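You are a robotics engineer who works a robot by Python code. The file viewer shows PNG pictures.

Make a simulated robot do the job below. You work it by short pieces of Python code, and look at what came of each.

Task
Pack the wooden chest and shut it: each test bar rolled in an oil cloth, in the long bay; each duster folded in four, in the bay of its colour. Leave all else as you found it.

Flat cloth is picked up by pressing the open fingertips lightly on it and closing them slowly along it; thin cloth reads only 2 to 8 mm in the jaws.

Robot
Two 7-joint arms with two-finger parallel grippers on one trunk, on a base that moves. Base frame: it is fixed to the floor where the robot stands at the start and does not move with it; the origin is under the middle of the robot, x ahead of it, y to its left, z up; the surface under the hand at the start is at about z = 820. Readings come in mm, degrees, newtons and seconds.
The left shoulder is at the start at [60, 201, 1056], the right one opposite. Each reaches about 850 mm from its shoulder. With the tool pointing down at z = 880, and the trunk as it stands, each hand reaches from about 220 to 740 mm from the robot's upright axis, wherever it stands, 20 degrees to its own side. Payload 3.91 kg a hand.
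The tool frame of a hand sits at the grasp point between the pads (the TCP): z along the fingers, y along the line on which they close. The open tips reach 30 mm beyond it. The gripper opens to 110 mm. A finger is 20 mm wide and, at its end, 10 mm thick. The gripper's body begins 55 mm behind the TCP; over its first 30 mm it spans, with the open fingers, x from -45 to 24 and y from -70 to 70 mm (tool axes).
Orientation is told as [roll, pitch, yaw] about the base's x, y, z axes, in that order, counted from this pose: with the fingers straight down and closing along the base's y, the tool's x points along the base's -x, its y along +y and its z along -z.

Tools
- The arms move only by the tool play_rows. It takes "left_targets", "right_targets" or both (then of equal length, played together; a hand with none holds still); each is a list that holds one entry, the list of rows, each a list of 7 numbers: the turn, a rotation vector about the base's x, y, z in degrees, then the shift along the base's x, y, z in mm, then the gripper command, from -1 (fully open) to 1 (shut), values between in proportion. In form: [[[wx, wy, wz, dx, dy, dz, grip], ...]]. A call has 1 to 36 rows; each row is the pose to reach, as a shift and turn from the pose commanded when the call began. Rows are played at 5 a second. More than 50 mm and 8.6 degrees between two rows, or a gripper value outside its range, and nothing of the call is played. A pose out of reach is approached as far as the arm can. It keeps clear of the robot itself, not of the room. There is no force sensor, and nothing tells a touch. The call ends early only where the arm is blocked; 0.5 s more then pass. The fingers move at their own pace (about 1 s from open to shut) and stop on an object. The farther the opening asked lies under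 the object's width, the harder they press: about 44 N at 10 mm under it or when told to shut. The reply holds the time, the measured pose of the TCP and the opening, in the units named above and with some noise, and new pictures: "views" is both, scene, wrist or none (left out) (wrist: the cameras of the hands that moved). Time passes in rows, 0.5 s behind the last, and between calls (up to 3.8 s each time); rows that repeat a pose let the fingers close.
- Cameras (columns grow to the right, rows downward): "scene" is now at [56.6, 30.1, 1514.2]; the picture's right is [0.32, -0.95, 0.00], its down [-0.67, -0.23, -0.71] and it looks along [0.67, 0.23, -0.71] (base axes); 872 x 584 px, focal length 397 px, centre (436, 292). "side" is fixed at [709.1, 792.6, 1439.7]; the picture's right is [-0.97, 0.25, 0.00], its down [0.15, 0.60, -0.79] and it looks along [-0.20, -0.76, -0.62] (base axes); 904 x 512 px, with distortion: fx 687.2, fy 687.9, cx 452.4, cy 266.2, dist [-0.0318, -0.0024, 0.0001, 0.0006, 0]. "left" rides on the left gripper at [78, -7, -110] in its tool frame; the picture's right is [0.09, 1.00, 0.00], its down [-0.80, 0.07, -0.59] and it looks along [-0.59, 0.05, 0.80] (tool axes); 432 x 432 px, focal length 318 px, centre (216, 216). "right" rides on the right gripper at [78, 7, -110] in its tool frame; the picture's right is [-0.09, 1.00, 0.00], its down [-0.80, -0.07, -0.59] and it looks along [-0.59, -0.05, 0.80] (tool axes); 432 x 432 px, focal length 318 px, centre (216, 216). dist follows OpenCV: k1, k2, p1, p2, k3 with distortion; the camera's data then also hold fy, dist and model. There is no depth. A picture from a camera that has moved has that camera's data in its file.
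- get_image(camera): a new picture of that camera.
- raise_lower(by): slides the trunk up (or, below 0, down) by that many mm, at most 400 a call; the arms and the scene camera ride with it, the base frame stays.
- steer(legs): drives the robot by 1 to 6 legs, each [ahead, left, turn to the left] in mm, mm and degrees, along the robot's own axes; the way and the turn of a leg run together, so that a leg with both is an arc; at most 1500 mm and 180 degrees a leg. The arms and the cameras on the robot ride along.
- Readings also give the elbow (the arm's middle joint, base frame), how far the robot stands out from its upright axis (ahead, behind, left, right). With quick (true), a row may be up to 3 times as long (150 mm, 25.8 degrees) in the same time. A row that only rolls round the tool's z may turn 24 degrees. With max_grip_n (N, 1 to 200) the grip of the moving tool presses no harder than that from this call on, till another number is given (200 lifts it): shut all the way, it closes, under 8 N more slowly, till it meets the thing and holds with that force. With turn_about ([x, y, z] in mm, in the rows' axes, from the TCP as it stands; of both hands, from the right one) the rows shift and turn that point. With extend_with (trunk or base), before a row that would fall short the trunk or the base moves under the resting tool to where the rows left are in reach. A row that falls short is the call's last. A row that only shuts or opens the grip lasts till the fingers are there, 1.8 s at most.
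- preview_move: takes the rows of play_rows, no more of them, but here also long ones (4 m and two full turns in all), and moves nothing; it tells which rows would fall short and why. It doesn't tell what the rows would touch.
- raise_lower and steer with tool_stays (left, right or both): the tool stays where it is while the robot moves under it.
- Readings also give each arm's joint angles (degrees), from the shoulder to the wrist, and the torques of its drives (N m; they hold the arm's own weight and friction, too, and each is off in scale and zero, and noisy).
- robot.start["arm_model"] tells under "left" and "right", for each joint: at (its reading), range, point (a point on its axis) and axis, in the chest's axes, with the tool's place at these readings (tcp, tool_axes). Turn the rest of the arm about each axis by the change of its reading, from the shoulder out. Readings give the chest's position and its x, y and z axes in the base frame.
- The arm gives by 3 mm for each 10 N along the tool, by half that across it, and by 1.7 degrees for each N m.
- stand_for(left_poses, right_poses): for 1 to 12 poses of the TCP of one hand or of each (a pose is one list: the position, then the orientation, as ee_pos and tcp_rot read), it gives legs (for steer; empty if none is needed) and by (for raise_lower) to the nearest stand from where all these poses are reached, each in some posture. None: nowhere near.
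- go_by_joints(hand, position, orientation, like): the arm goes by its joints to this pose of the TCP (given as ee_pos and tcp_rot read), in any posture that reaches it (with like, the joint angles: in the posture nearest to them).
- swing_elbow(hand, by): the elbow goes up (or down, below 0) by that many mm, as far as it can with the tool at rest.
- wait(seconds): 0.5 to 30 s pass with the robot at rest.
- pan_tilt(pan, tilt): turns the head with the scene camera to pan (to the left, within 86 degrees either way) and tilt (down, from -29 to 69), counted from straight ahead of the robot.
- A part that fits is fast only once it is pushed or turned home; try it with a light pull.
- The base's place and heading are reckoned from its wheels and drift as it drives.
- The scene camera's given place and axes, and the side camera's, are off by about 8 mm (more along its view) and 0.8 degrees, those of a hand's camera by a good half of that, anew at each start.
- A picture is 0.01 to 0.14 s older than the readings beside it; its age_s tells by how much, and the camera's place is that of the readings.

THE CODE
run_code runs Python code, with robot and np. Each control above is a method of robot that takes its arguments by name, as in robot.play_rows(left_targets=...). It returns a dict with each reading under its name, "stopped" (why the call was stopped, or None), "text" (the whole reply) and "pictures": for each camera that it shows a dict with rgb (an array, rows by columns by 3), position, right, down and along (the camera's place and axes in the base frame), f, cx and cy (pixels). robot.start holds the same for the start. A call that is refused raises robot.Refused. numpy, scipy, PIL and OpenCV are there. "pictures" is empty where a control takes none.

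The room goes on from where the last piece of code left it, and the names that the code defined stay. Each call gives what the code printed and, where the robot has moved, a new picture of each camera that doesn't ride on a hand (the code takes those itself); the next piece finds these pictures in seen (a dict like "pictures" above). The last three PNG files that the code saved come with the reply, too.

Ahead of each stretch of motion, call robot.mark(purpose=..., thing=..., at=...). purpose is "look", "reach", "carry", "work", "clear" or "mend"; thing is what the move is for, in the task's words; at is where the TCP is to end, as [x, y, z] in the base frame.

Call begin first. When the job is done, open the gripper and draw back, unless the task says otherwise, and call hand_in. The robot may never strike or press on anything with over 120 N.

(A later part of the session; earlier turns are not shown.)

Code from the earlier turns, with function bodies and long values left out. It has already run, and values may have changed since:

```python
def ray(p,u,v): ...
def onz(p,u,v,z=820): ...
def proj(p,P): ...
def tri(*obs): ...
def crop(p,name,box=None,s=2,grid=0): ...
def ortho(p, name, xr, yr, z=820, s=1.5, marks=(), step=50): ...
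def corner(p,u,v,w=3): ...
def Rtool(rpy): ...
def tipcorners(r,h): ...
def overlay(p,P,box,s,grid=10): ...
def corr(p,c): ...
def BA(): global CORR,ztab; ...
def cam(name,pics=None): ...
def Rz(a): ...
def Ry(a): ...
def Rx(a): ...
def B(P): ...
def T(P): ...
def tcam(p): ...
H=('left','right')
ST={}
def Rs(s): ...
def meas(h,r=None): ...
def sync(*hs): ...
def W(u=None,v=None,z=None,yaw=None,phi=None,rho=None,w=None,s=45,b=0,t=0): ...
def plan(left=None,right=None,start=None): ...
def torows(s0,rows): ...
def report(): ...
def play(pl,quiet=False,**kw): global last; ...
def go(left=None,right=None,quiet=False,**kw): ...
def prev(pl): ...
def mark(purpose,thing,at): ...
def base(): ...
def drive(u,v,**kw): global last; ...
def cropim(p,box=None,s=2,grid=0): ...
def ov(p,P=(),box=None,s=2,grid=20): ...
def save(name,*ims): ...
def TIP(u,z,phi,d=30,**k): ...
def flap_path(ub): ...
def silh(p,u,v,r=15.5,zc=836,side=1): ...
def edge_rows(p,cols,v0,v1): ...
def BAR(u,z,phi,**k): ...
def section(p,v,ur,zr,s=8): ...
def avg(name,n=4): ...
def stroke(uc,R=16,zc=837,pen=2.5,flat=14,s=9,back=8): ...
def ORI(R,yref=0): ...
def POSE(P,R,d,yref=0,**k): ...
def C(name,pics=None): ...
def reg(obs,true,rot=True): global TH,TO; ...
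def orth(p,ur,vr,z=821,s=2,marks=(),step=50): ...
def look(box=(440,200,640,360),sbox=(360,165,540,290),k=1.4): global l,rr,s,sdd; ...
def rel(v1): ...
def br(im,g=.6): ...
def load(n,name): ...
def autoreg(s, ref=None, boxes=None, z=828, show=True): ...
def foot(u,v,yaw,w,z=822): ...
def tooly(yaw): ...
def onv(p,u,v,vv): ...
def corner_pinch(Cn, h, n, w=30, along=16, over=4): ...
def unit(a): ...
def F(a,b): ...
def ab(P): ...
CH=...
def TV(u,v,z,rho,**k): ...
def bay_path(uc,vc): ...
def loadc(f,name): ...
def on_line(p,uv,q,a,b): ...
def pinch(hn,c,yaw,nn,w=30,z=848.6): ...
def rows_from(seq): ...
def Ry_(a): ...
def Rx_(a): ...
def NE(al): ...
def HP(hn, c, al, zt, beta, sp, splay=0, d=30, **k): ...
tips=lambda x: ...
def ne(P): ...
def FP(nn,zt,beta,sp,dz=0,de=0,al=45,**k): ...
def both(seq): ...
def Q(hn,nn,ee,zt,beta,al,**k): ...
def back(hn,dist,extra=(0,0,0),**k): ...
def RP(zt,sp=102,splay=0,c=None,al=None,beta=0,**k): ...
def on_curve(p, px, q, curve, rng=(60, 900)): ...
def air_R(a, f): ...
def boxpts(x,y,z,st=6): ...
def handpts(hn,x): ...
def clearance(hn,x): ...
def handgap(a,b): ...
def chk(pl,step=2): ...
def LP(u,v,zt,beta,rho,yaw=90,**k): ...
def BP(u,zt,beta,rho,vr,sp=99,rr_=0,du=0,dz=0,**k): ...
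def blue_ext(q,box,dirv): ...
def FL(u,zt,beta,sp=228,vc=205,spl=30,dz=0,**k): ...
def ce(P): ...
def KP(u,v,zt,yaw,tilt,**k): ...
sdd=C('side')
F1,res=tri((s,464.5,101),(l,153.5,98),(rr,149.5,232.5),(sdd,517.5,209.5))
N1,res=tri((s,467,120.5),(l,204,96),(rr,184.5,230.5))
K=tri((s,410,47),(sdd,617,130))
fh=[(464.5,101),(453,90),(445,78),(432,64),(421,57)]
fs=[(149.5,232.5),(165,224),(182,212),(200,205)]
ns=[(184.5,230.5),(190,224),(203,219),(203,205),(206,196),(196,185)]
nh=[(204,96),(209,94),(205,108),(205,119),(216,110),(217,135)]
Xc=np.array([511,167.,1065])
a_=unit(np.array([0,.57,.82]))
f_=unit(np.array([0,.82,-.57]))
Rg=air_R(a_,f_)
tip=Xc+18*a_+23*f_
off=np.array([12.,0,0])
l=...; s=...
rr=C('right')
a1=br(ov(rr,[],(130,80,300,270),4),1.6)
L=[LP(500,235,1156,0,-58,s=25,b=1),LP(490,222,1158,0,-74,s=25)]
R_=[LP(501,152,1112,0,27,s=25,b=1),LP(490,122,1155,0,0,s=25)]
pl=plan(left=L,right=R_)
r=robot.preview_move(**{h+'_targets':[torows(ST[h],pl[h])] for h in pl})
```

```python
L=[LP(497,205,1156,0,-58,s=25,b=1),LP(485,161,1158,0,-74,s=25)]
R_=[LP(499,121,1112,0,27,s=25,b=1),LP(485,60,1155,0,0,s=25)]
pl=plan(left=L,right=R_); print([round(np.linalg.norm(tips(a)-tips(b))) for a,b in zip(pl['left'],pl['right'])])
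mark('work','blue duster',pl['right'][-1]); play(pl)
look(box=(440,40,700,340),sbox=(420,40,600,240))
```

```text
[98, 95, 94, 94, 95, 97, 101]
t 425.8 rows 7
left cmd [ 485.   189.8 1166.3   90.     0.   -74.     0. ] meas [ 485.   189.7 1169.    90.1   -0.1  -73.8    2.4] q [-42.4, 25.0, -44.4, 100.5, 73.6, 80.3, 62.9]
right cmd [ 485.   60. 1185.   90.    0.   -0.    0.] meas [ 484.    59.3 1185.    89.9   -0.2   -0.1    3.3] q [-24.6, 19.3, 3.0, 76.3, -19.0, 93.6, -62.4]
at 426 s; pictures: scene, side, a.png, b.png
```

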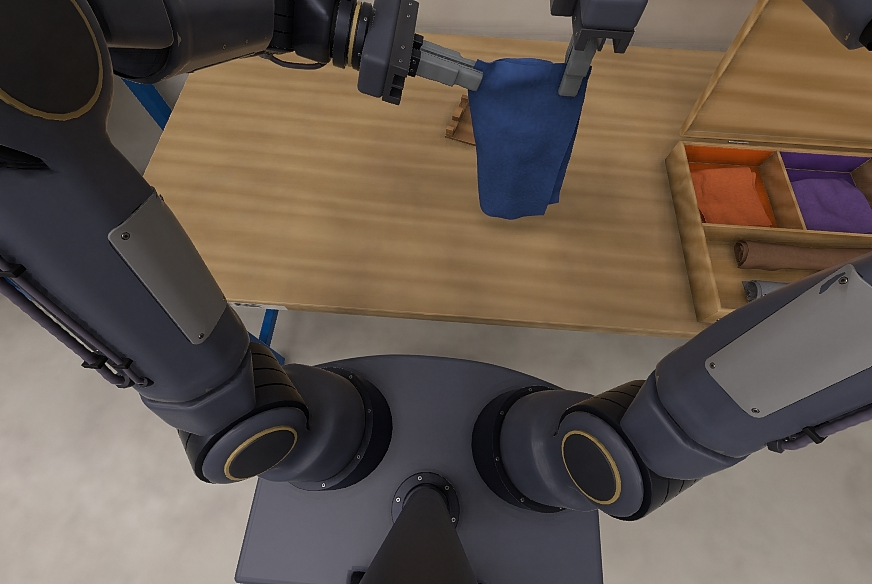

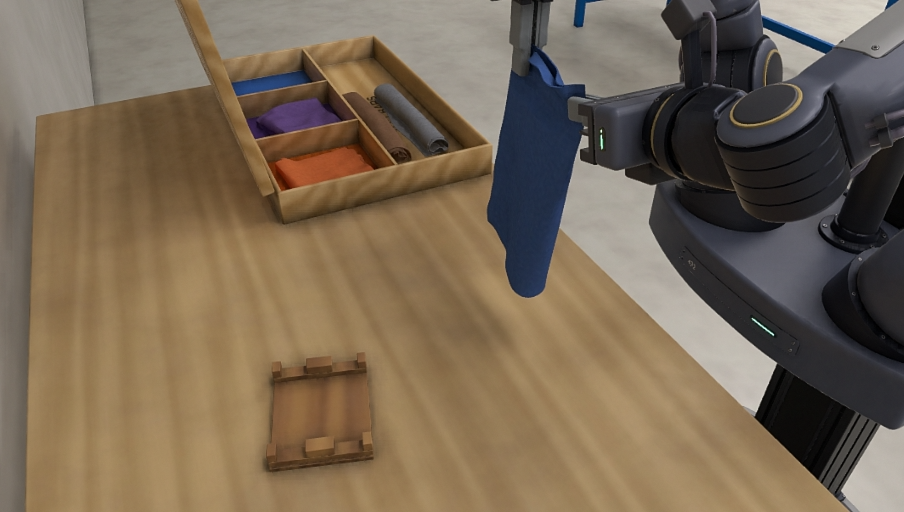

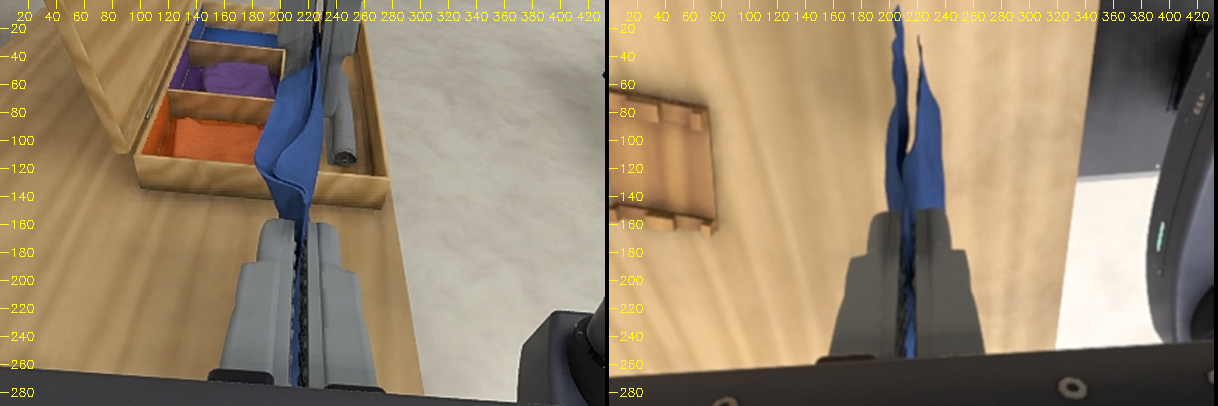

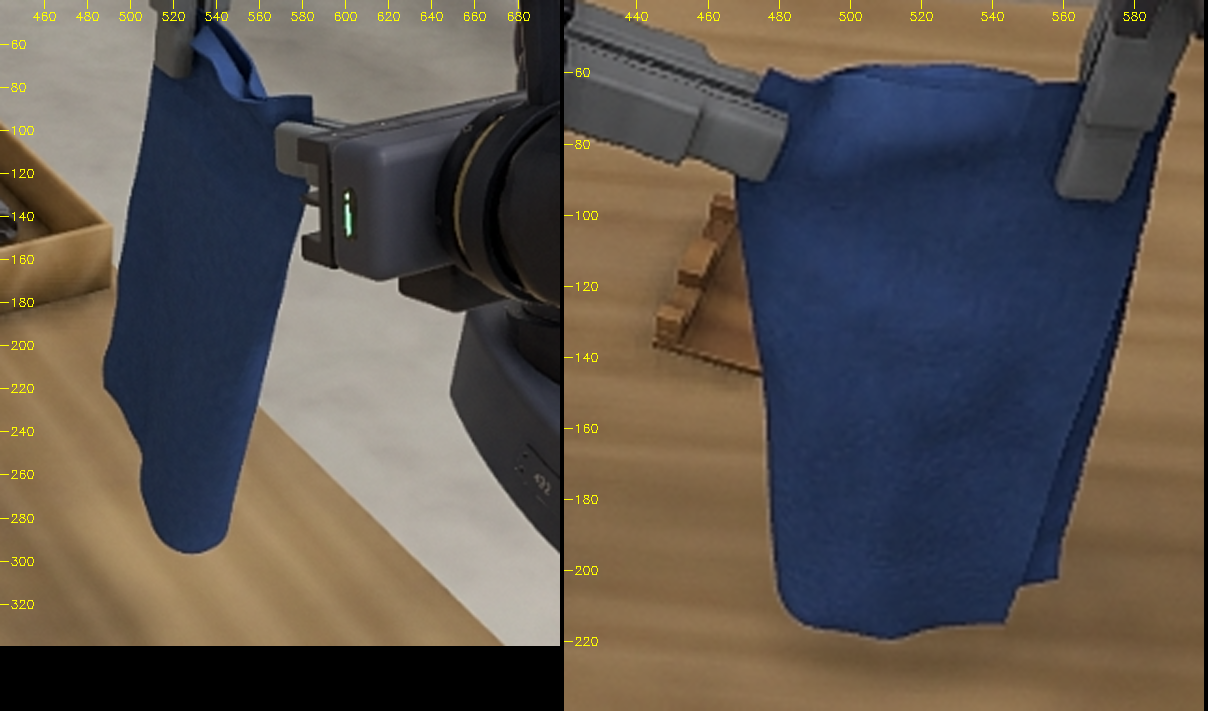

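```python
print(tri((s,509,220),(sdd,505,262)))
mark('carry','blue duster',[534,-800,1180])
drive(42,-640)
s=avg('scene',3); sdd=avg('side',3)
save('a.png',ov(s,CH,(180,40,700,340),2.6)); save('b.png',ov(sdd,CH,(200,0,560,260),3.5))
```

```text
(array([484. ,  66.8, 897. ]), [15.3, 15.3])
stopped None base [  30.7 -600.9   -1.7]
at 431 s; pictures: scene, side, a.png, b.png
```

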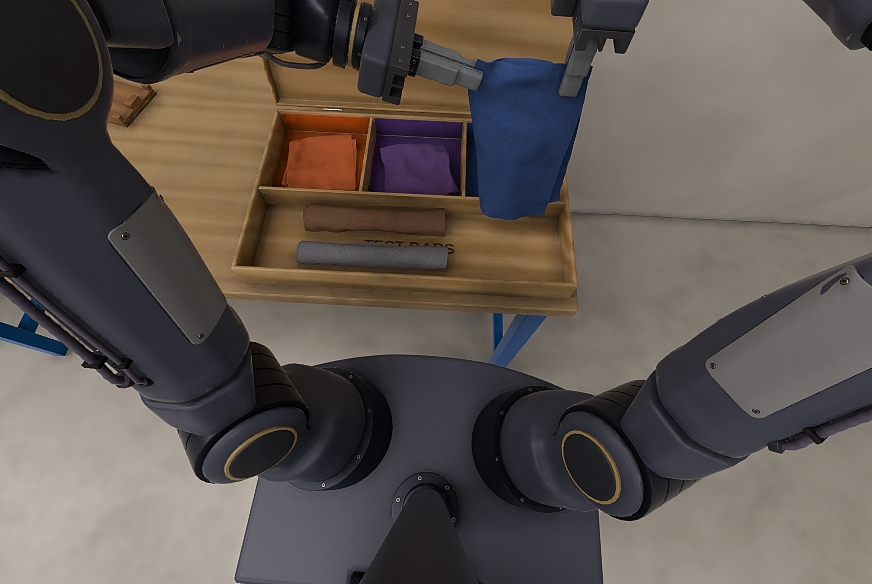

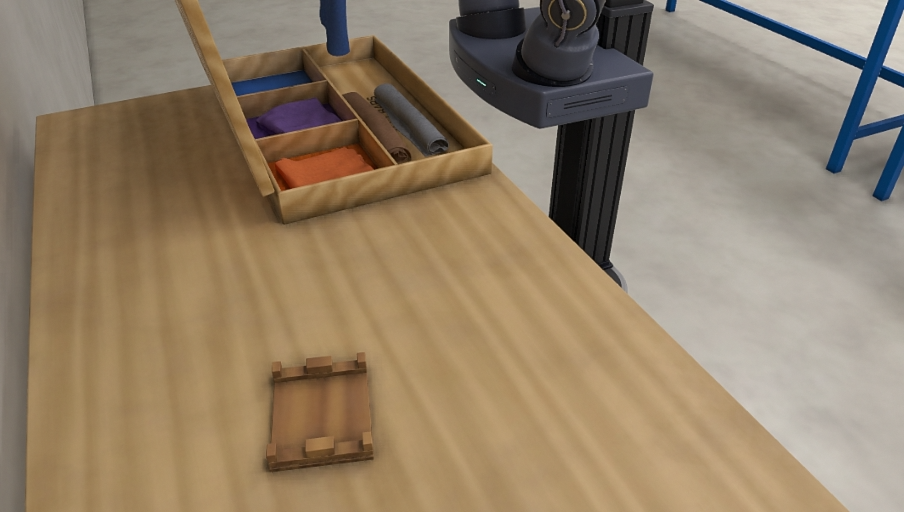

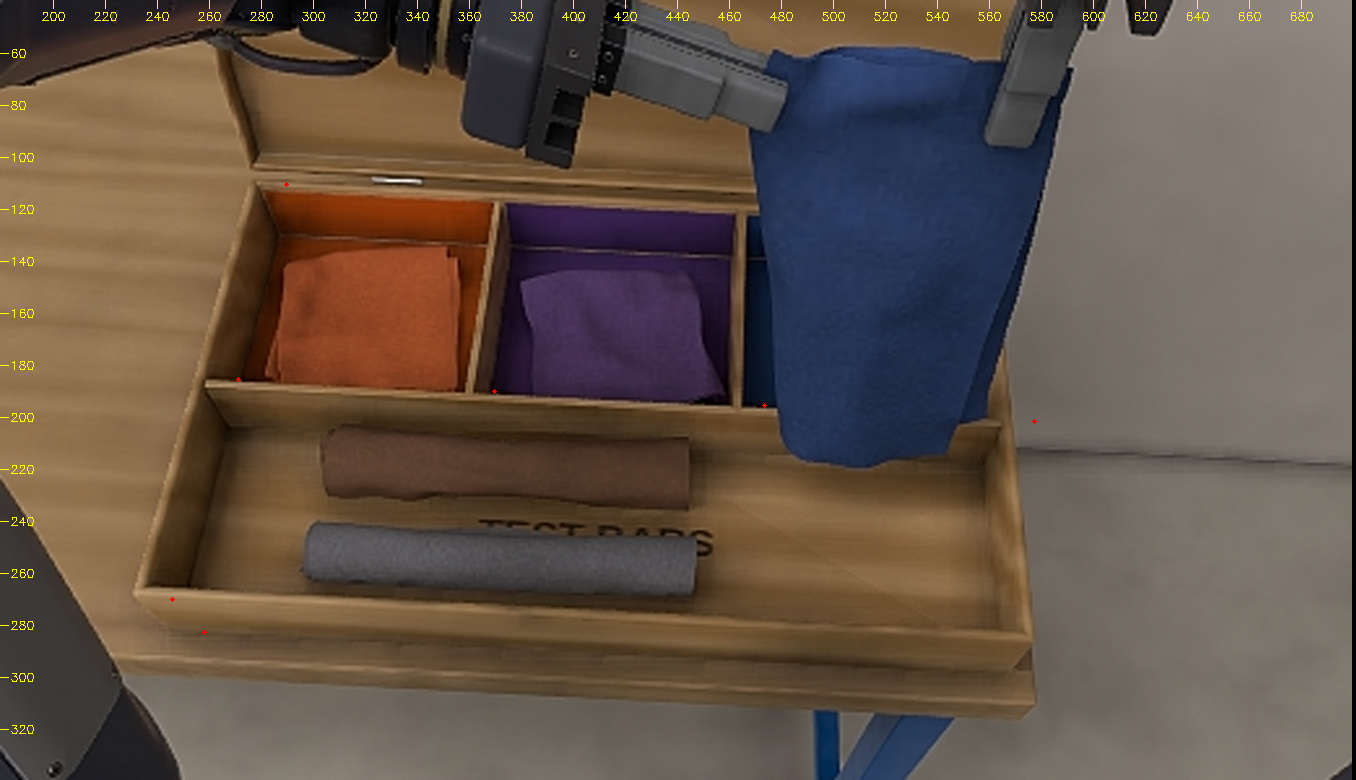

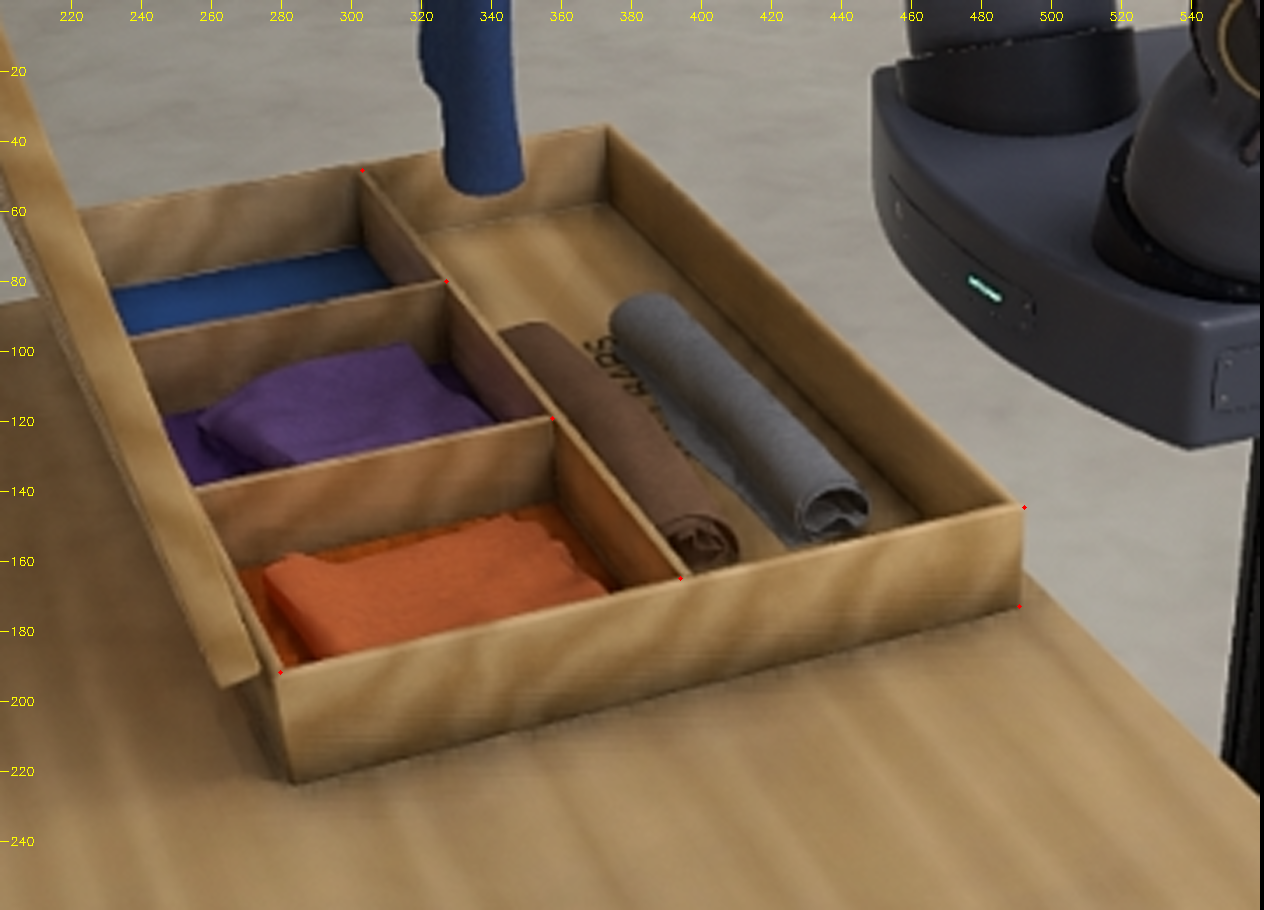

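```python
CH2=np.array([[341,-269],[708,-269],[517,-277],[519.3,-463],[520.5,-656.5],[520,-849],[701,-464],[703,-656]])
px=[(231,267.5),(277,108.5),(259,187),(360,191),(463,196.3),(564.5,202.5),(372,117),(464,121.5)]
obs=[onz(s,*p,875.4)[:2] for p in px]; print((np.array(obs)-CH2).round(1))
reg(obs,CH2,rot=True)
s=avg('scene',3); sdd=C('side'); rr=C('right'); l=C('left'); report()
print('bottom left',tri((s,482,212),(sdd,339,55)))
for p in [(544,214),(558.5,202),(510,219)]: print(p,onz(s,*p,905).round())
save('a.png',orth(s,(320,740),(-880,-240),875.4,2)); save('b.png',br(ov(s,[],(460,40,610,240),4),1.4),ov(rr,[],(120,0,320,260),3))
```

```text
[[ 2.9 20.6]
 [ 1.4 20.7]
 [-5.2 20. ]
 [-3.5 18.5]
 [-3.3 20.3]
 [-3.6 24.2]
 [-0.1 19.2]
 [-0.1 23. ]]
shift [-1.4 20.8] rot -0.20 res 4.5 base [  32.5 -623.5   -1.5]
left cmd [ 474.7 -626.8 1169.    89.7    1.4  -73.8    0. ] meas [ 474.7 -626.8 1169.    89.7    1.4  -73.8    2.4] q [-42.4, 25.0, -44.5, 100.5, 73.6, 80.3, 62.9]
right cmd [ 470.1 -757.2 1185.2   88.8   -0.1   -0.     0. ] meas [ 470.1 -757.2 1185.2   88.8   -0.1   -0.     3.3] q [-24.5, 19.2, 3.0, 76.4, -18.9, 93.6, -62.5]
bottom left (array([ 475.1, -693.1,  903.1]), [6.8, 6.8])
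(544, 214) [ 470. -798.  905.]
(558.5, 202) [ 497. -825.  905.]
(510, 219) [ 455. -738.  905.]
at 431 s; pictures: a.png, b.png
```

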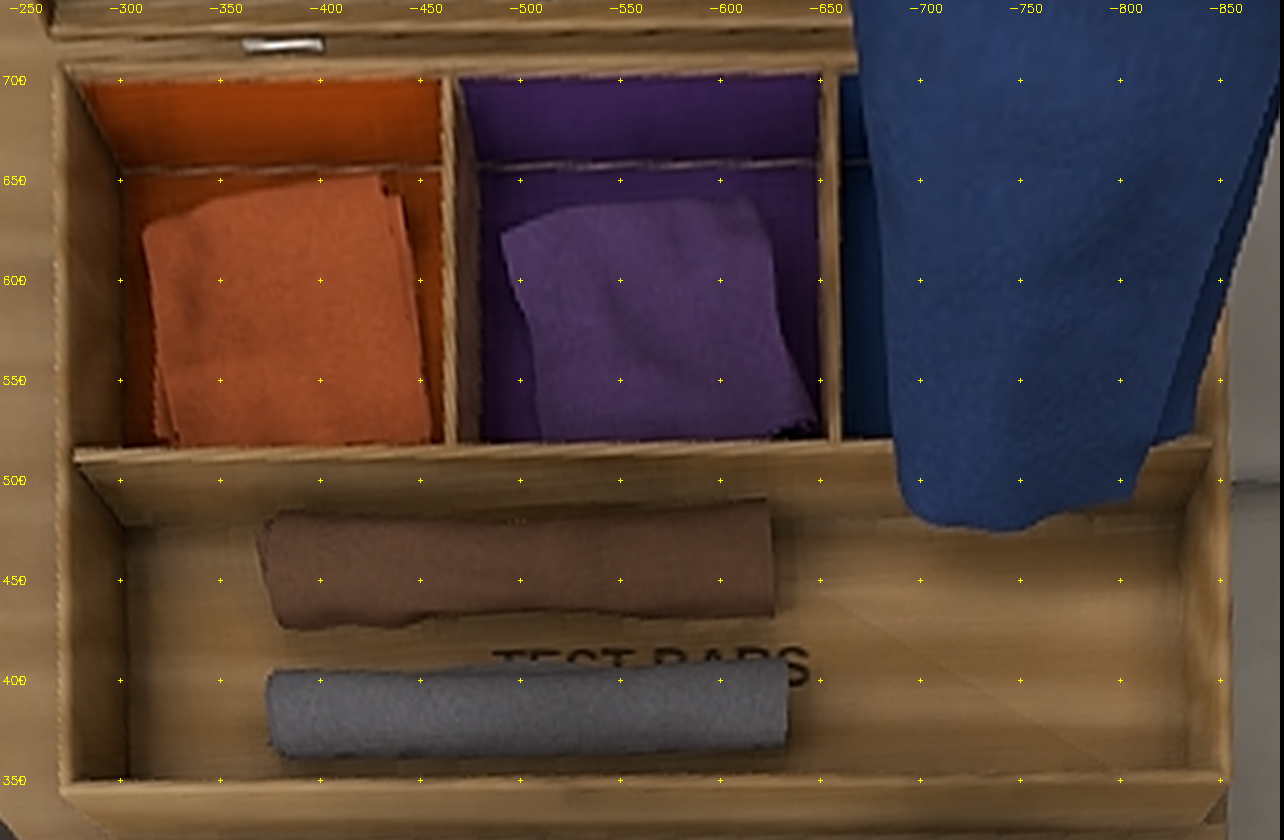

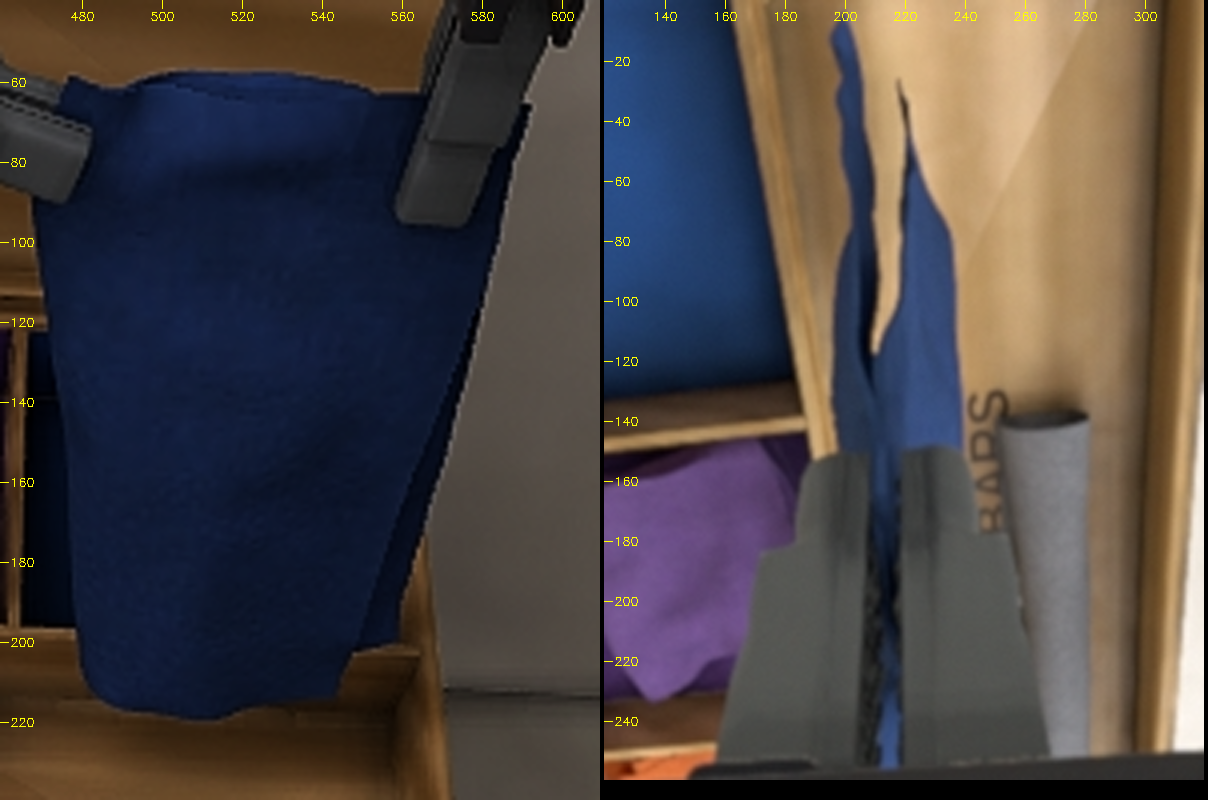

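```python
for nm,o in [('far',[(s,558.7,201.3),(rr,198,7)]),('near',[(s,544,214),(rr,218,25)])]: print(nm,tri(*o))
print('top',on_curve(s,(591.5,65.5),rr,[(213,140),(213,200)],(300,700)),on_curve(s,(477,58.5),l,[(214,140),(214,200)],(300,700)), tips(meas('left')),tips(meas('right')))
s2=C('scene'); save('a.png',br(ov(s2,[],(545,45,605,105),12),2.2),br(ov(l,[],(170,0,280,170),5),1.3))
```

```text
far (array([ 480.7, -814.6,  929.9]), [1.9, 1.9])
near (array([ 464.3, -795. ,  913. ]), [0.3, 0.3])
top (array([ 469., -774., 1186.]), np.float64(0.9)) (array([ 474., -649., 1182.]), np.float64(1.1)) [ 473.9 -655.6 1160.6] [ 470.1 -757.2 1155.2]
at 431 s; pictures: a.png
```

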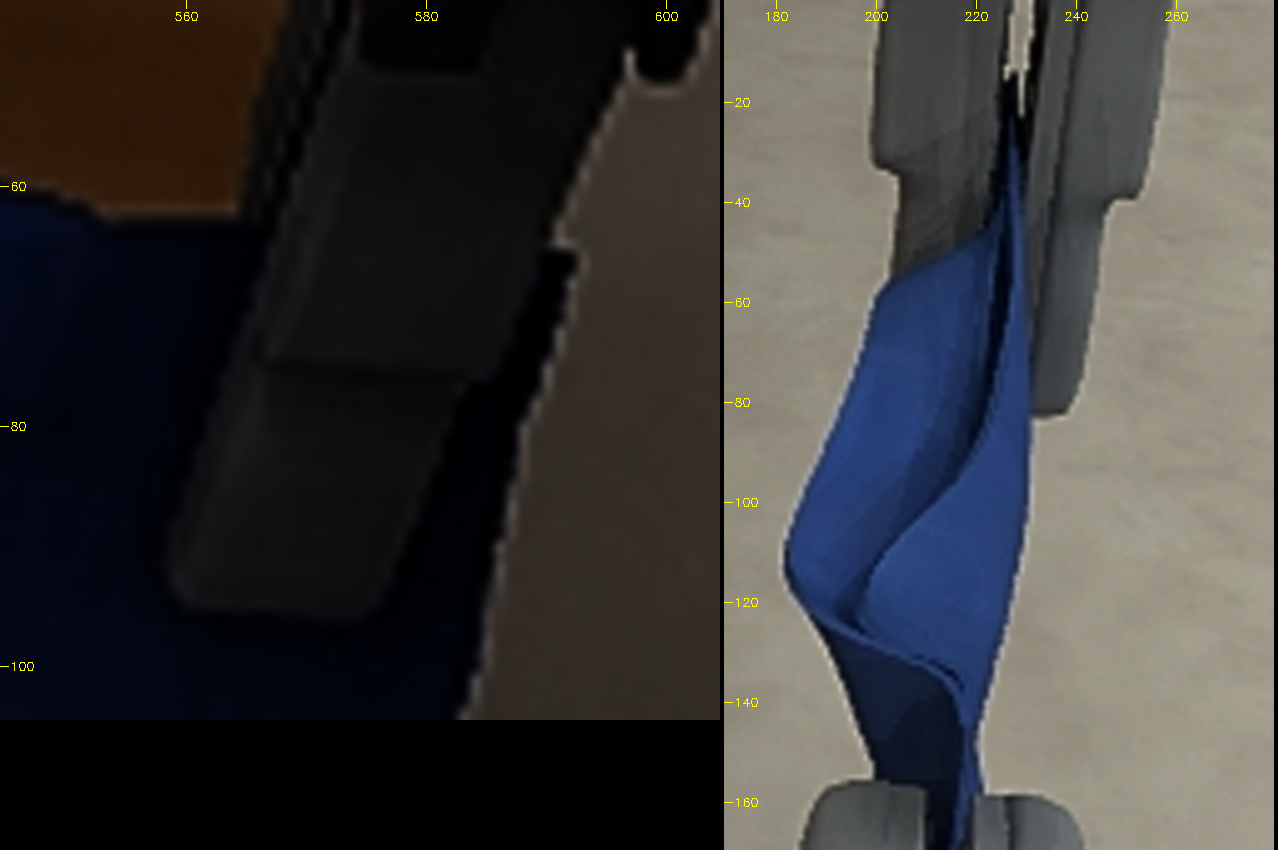

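```python
vr=-797
pl=both([BP(543,1143,4,-72,vr,102,dz=19,s=20)])
mark('carry','blue duster',pl['right'][-1]); play(pl)
```

```text
t 432.0 rows 5
left cmd [ 542.4 -666.5 1171.2   86.2   -1.2  -72.     0. ] meas [ 544.  -666.7 1171.4   86.2   -1.4  -72.3    2.4] q [-39.3, 35.2, -40.7, 86.4, 77.9, 77.8, 65.1]
right cmd [ 540.9 -797.  1172.9   90.    -4.    -0.     0. ] meas [ 540.4 -797.6 1172.4   90.1   -4.    -0.2    3.3] q [-18.2, 25.8, 1.3, 67.0, -20.9, 90.1, -72.4]
at 432 s; pictures: scene, side
```

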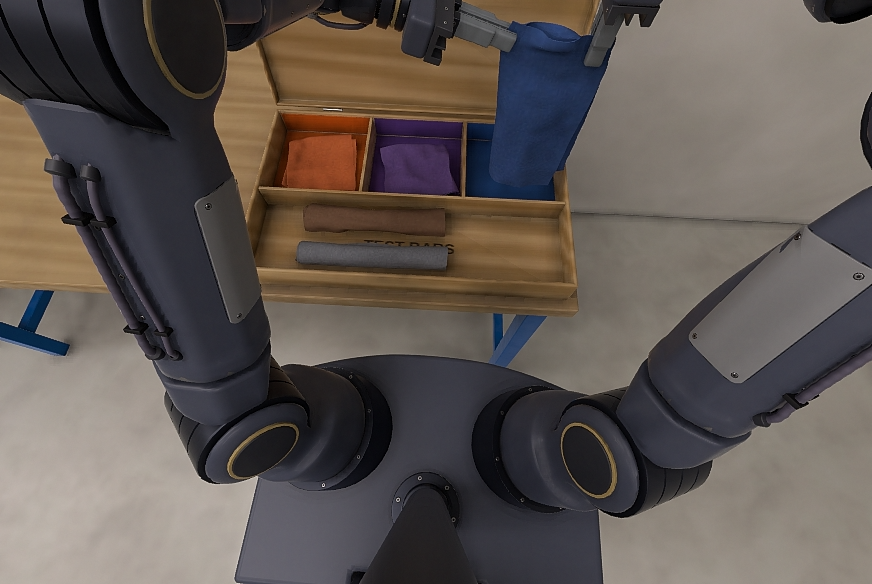

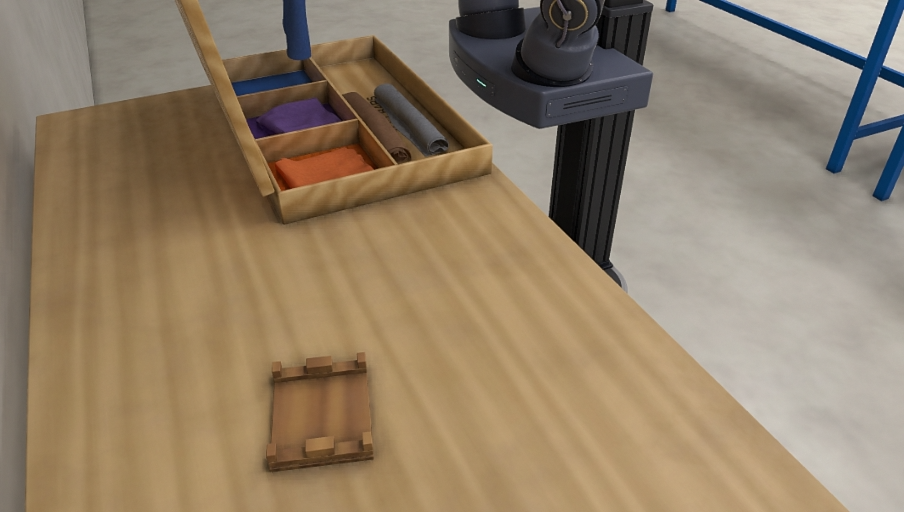

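```python
s=avg('scene',3); sdd=avg('side',3); rr=C('right'); l=C('left')
save('a.png',br(ov(s,[],(470,10,630,220),4),1.5),ov(rr,[],(120,0,320,260),3)); save('b.png',br(ov(sdd,[],(260,0,380,100),7),1.3))
```

```text
at 434 s; pictures: a.png, b.png
```

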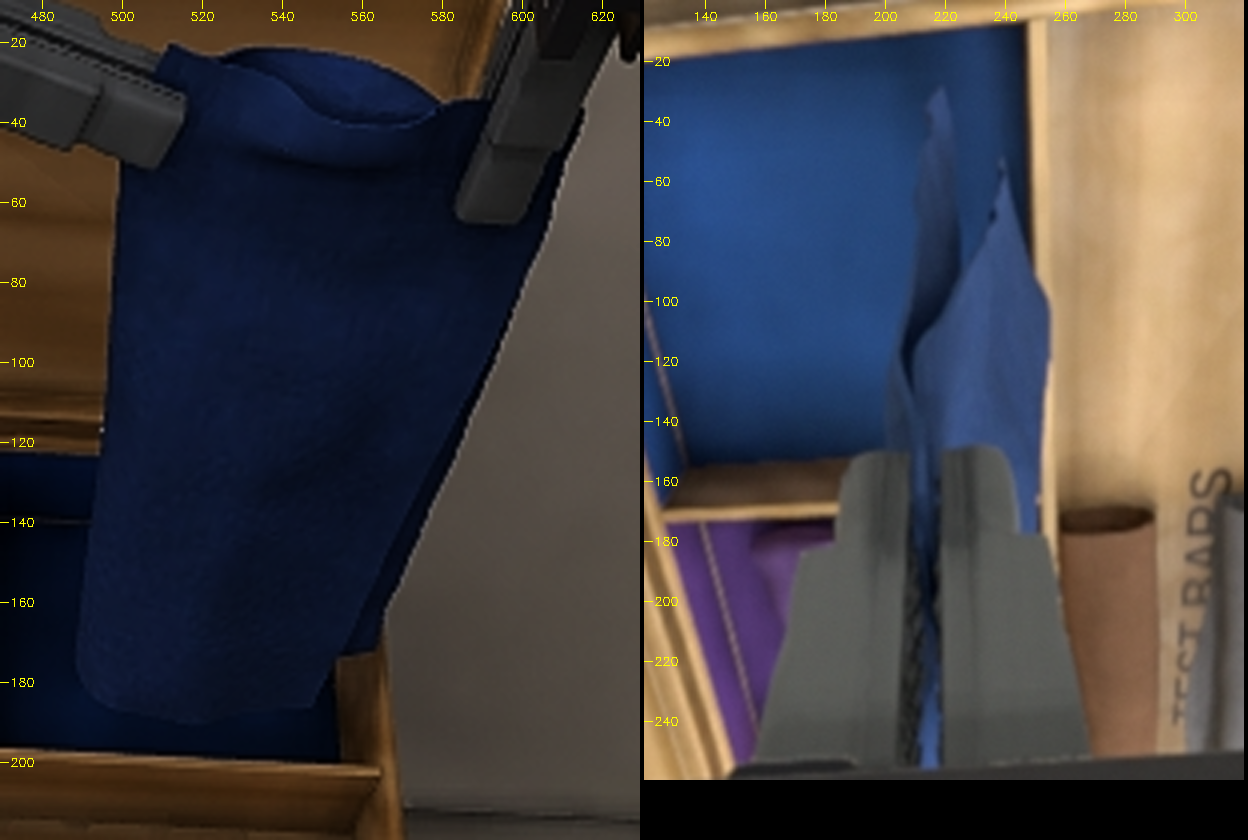

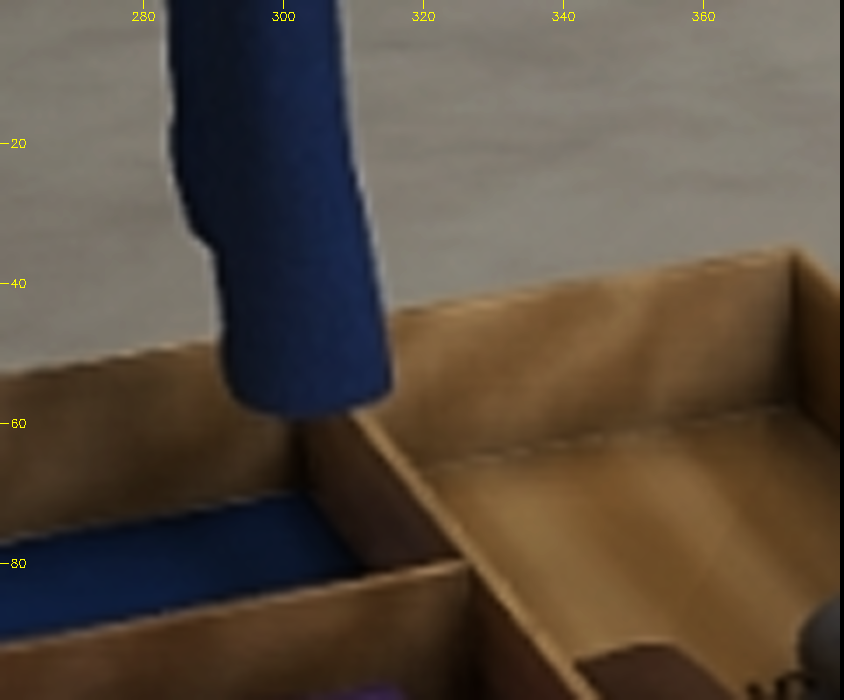

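```python
for nm,o in [('far',[(s,564,172),(rr,219,28)]),('near',[(s,547.5,186.5),(rr,239,52)])]: print(nm,tri(*o))
print('crease',tri((s,489,178),(sdd,303,59)))
print([onz(s,*p,903).round() for p in [(495,186),(518,190),(535,187)]], [onz(sdd,*p,905).round() for p in [(291,52),(315.5,53)]])
```

```text
far (array([ 552.3, -833.5,  919.2]), [0.1, 0.1])
near (array([ 534. , -808.1,  899.8]), [0.2, 0.2])
crease (array([ 549. , -704.2,  903.3]), [5.6, 5.6])
[array([ 525., -713.,  903.]), array([ 520., -754.,  903.]), array([ 529., -785.,  903.])] [array([ 565., -759.,  905.]), array([ 520., -732.,  905.])]
at 434 s; pictures: none, as the robot has not moved
```

```python
pl=both([BP(556,1128,6,-74,vr,106,dz=17,s=14,b=.8),BP(552,1092,8,-74,vr,106.5,dz=17,s=14)])
mark('carry','blue duster',pl['right'][-1]); play(pl)
s=avg('scene',3); sdd=avg('side',3); rr=C('right'); l=C('left')
save('a.png',br(ov(s,[],(470,30,630,220),4),1.6),br(ov(rr,[],(120,0,320,260),3),1.2)); save('b.png',br(ov(sdd,[],(240,0,360,110),7),1.3))
```

```text
t 435.0 rows 5
left cmd [ 550.8 -661.7 1117.2   82.3   -2.2  -74.1    0. ] meas [ 552.  -663.9 1117.4   82.6   -2.1  -74.4    2.4] q [-34.6, 40.4, -38.8, 89.8, 83.4, 78.5, 51.3]
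right cmd [ 547.8 -797.  1121.7   90.    -8.    -0.     0. ] meas [ 548.2 -797.6 1122.    89.9   -8.     0.2    3.3] q [-16.5, 24.7, 0.8, 77.6, -22.0, 76.5, -70.6]
at 435 s; pictures: scene, side, a.png, b.png
```

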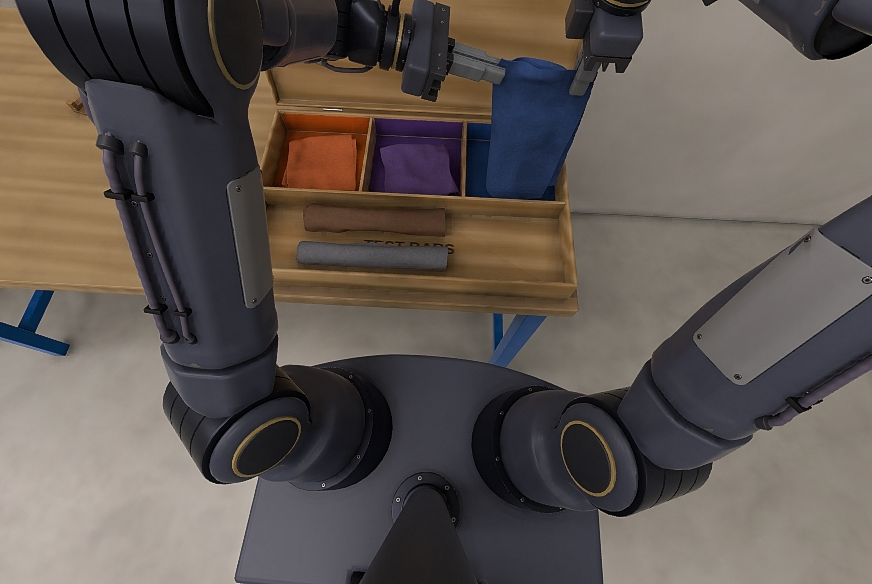

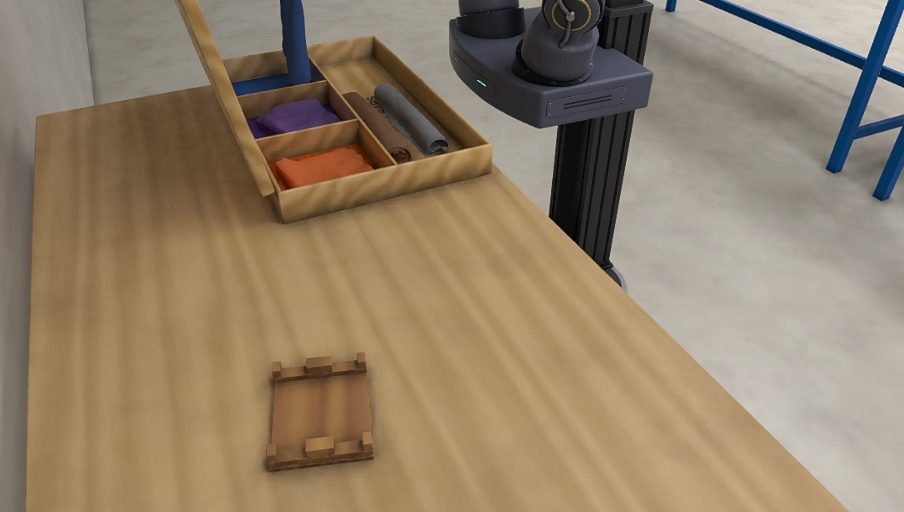

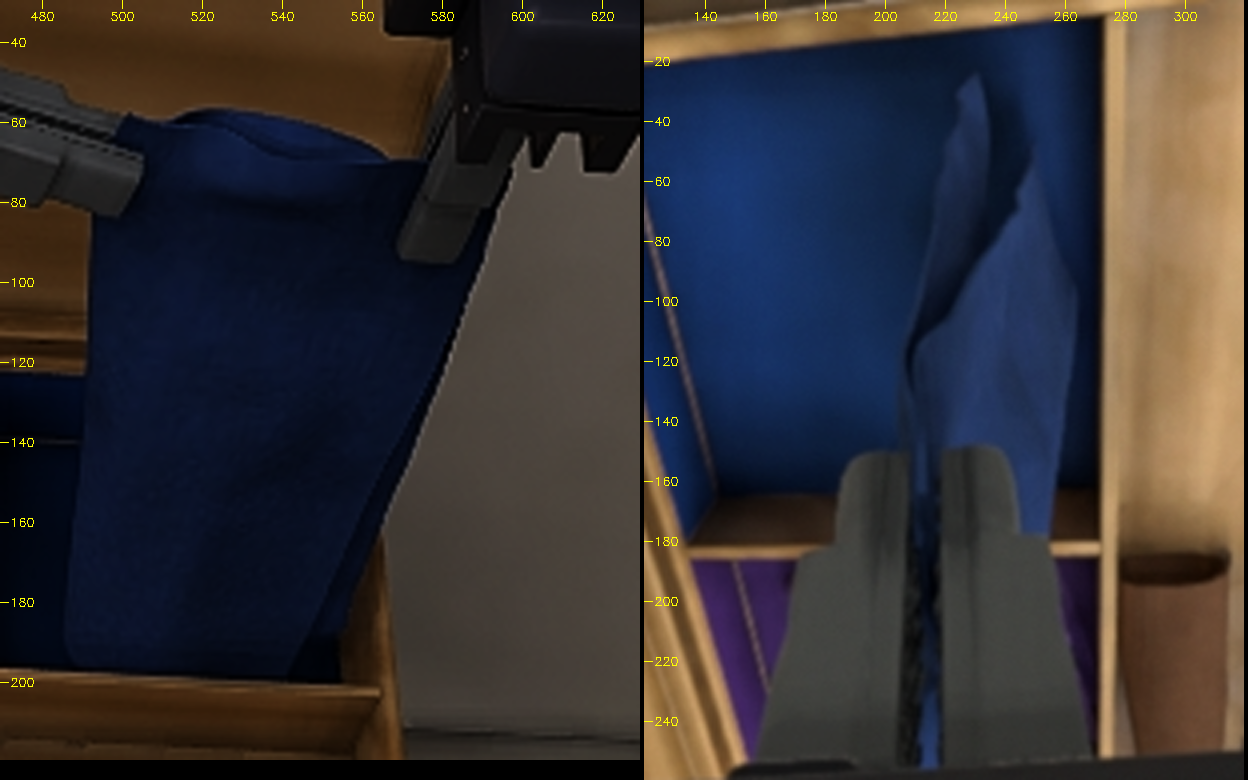

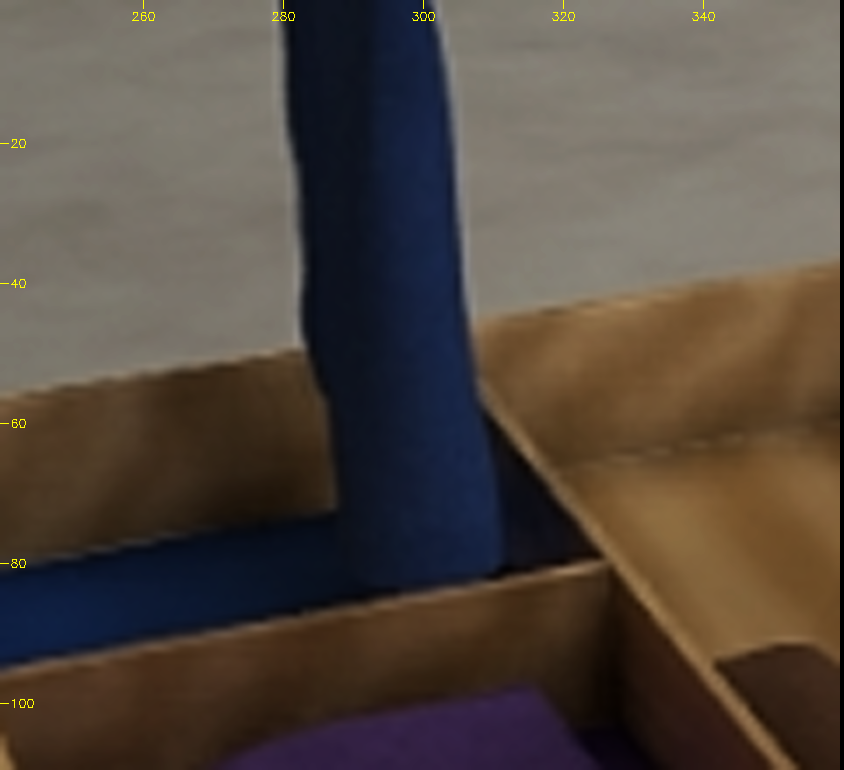

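```python
seq1=[BP(546,1074,10,-72,vr,106,dz=17,s=12,b=.8),BP(575,1049,18,-66,vr-1,106,dz=16,s=14,b=1),BP(626,1000,27,-59,vr-3,105,dz=15,s=18,b=1),BP(671,954,34,-54,vr-5,104,dz=13,s=18,b=1),BP(689,928,37,-50,vr-6,104,dz=11,s=14)]
pl=both(seq1); chk(pl,3)
r=robot.preview_move(**{h+'_targets':[torows(ST[h],pl[h])] for h in pl}); print(r['text'][:300])
ok=min(clearance(h,x)[0] for h in H for x in pl[h])>6
if 'every row' in r['text'] and ok:
    mark('carry','blue duster',pl['right'][-1]); play(pl)
    look(box=(200,0,400,150),sbox=(430,60,610,220))
```

```text
0 ([548.0, -691.0, 1098.0], (131.6, 'body', 'lid')) ([548.0, -797.0, 1081.0], (154.9, 'body', 'lid')) 83
3 ([573.0, -692.0, 1067.0], (110.9, 'body', 'lid')) ([573.0, -798.0, 1051.0], (140.5, 'body', 'lid')) 83
6 ([611.0, -694.0, 1029.0], (77.4, 'body', 'lid')) ([611.0, -799.0, 1014.0], (110.5, 'body', 'lid')) 83
9 ([650.0, -697.0, 990.0], (43.9, 'body', 'lid')) ([650.0, -801.0, 976.0], (69.2, 'finger', 'lid')) 84
12 ([681.0, -699.0, 951.0], (17.2, 'body', 'lid')) ([681.0, -803.0, 939.0], (33.0, 'finger', 'lid')) 86
13 ([689.0, -699.0, 939.0], (10.9, 'body', 'lid')) ([689.0, -803.0, 928.0], (23.7, 'finger', 'lid')) 84
every row is in reach
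t 439.1 rows 14
left cmd [ 677.4 -676.   954.4   60.   -22.8  -56.2    0. ] meas [ 679.2 -677.3  953.6   60.   -22.9  -56.6    2.4] q [-30.8, 62.3, -38.1, 77.8, 96.2, 51.8, 17.6]
right cmd [ 670.9 -803.   952.    90.   -37.     0.     0. ] meas [ 670.6 -803.7  953.6   90.   -37.2    0.1    3.3] q [-16.2, 42.2, -13.7, 90.1, -42.8, 16.8, -51.3]
at 439 s; pictures: scene, side, a.png, b.png
```

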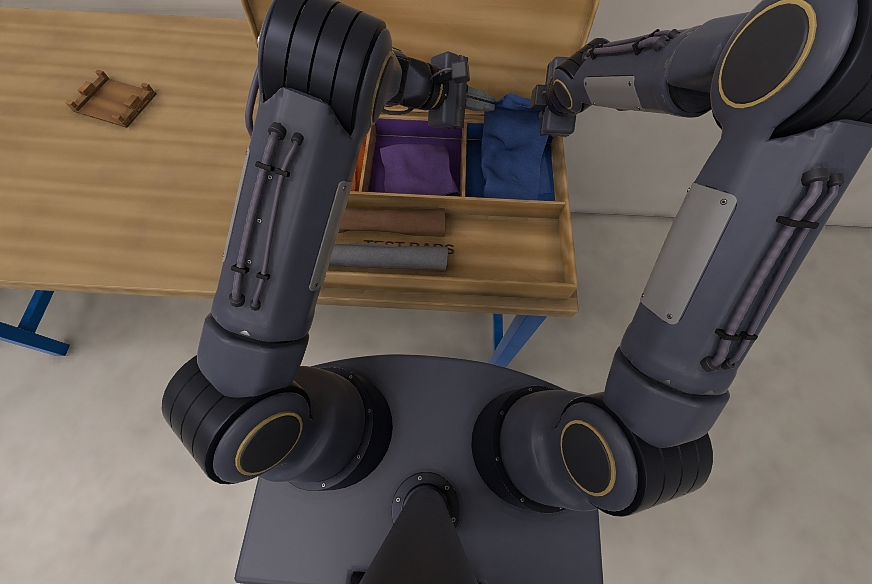

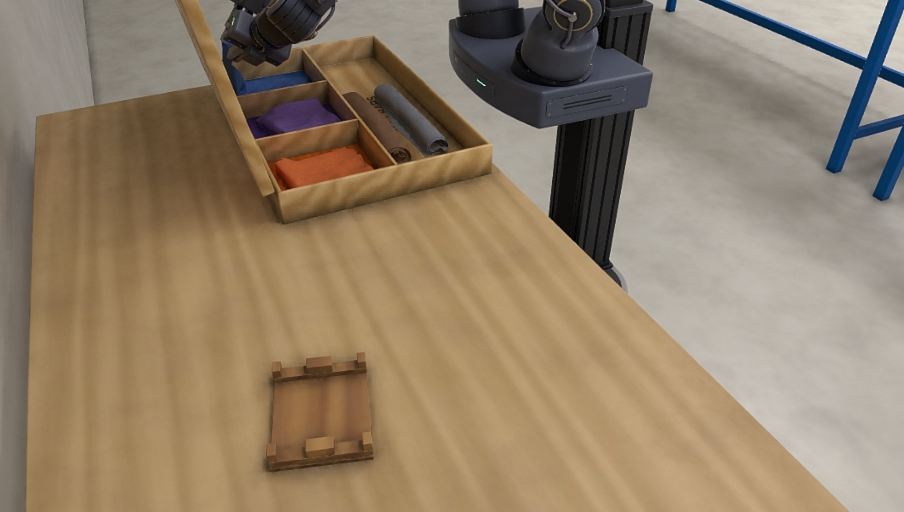

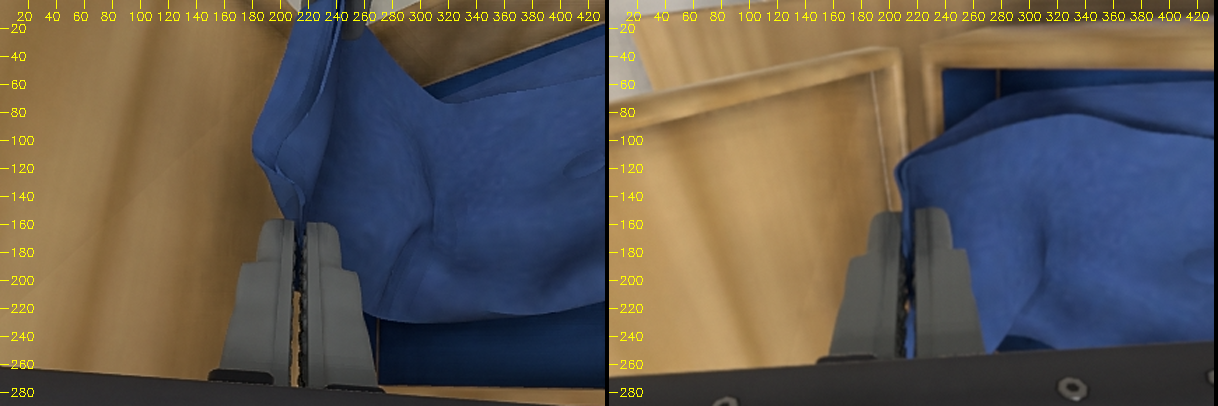

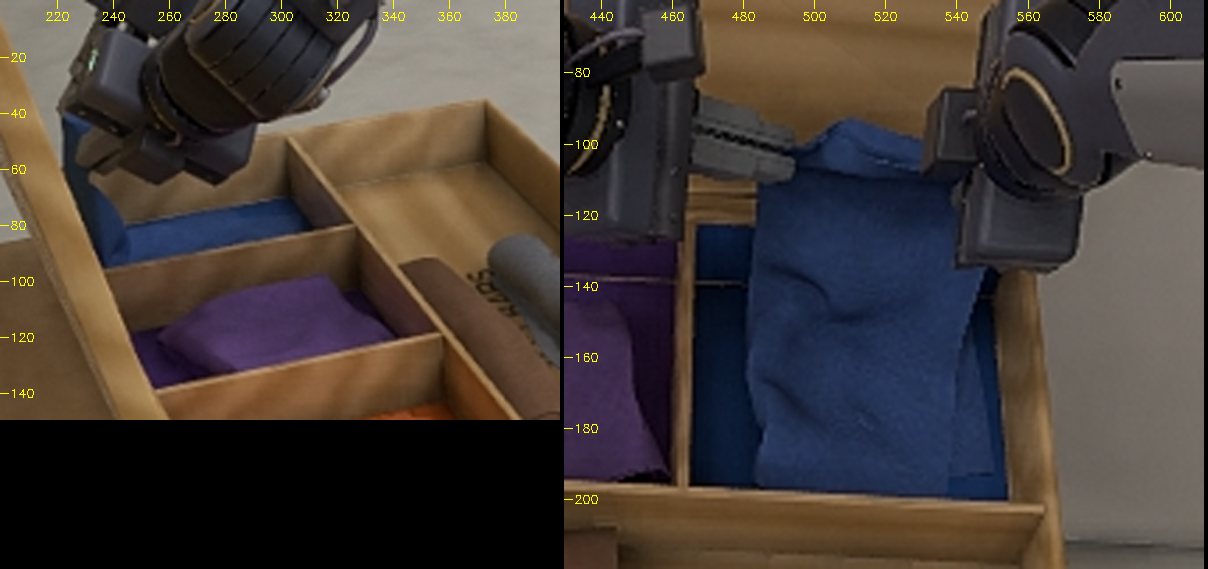

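```python
print([onz(s,*p,829).round() for p in [(550,193),(537,198),(484,196),(481,160)]])
seq2=[BP(667,928,34,-49,-803,104,du=-1,dz=11,s=14,b=1),BP(634,912,29,-46,-804,103,du=-7,dz=10,s=14,b=1),BP(606,885,24,-43,-805,103,du=-14,dz=8,s=14,b=1),BP(590,854,20,-41,-805,101,du=-19,dz=8,s=12)]
pl=both(seq2); chk(pl,3)
r=robot.preview_move(**{h+'_targets':[torows(ST[h],pl[h])] for h in pl}); print(r['text'][:300])
ok=min(clearance(h,x)[0] for h in H for x in pl[h])>4
if 'every row' in r['text'] and ok:
    mark('work','blue duster',pl['right'][-1]); play(pl)
    look(box=(200,0,400,150),sbox=(430,80,610,220))
```

```text
[array([ 576., -835.,  829.]), array([ 561., -808.,  829.]), array([ 559., -702.,  829.]), array([ 650., -695.,  829.])]
0 ([675.0, -699.0, 939.0], (22.8, 'body', 'lid')) ([676.0, -803.0, 928.0], (36.5, 'finger', 'lid')) 83
3 ([636.0, -701.0, 925.0], (50.8, 'finger', 'd2')) ([642.0, -804.0, 915.0], (46.2, 'finger', 'right')) 75
6 ([602.0, -702.0, 901.0], (32.1, 'finger', 'd2')) ([614.0, -805.0, 892.0], (32.6, 'finger', 'right')) 67
9 ([578.0, -703.0, 872.0], (14.0, 'finger', 'd2')) ([595.0, -805.0, 864.0], (29.5, 'finger', 'right')) 59
10 ([571.0, -704.0, 862.0], (8.4, 'finger', 'd2')) ([590.0, -805.0, 854.0], (29.0, 'finger', 'right')) 57
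every row is in reach
t 441.7 rows 11
left cmd [ 563.3 -684.3  883.3   76.6  -15.   -42.8    0. ] meas [ 561.4 -685.2  882.2   76.6  -15.2  -42.9    2.4] q [-41.3, 60.9, -39.5, 97.9, 95.1, 45.0, 24.4]
right cmd [ 579.7 -805.   882.2   90.   -20.    -0.     0. ] meas [ 578.3 -804.5  880.8   90.2  -20.5    0.2    3.3] q [-11.4, 41.7, -8.6, 100.3, -38.6, 23.5, -55.6]
at 442 s; pictures: scene, side, a.png, b.png
```

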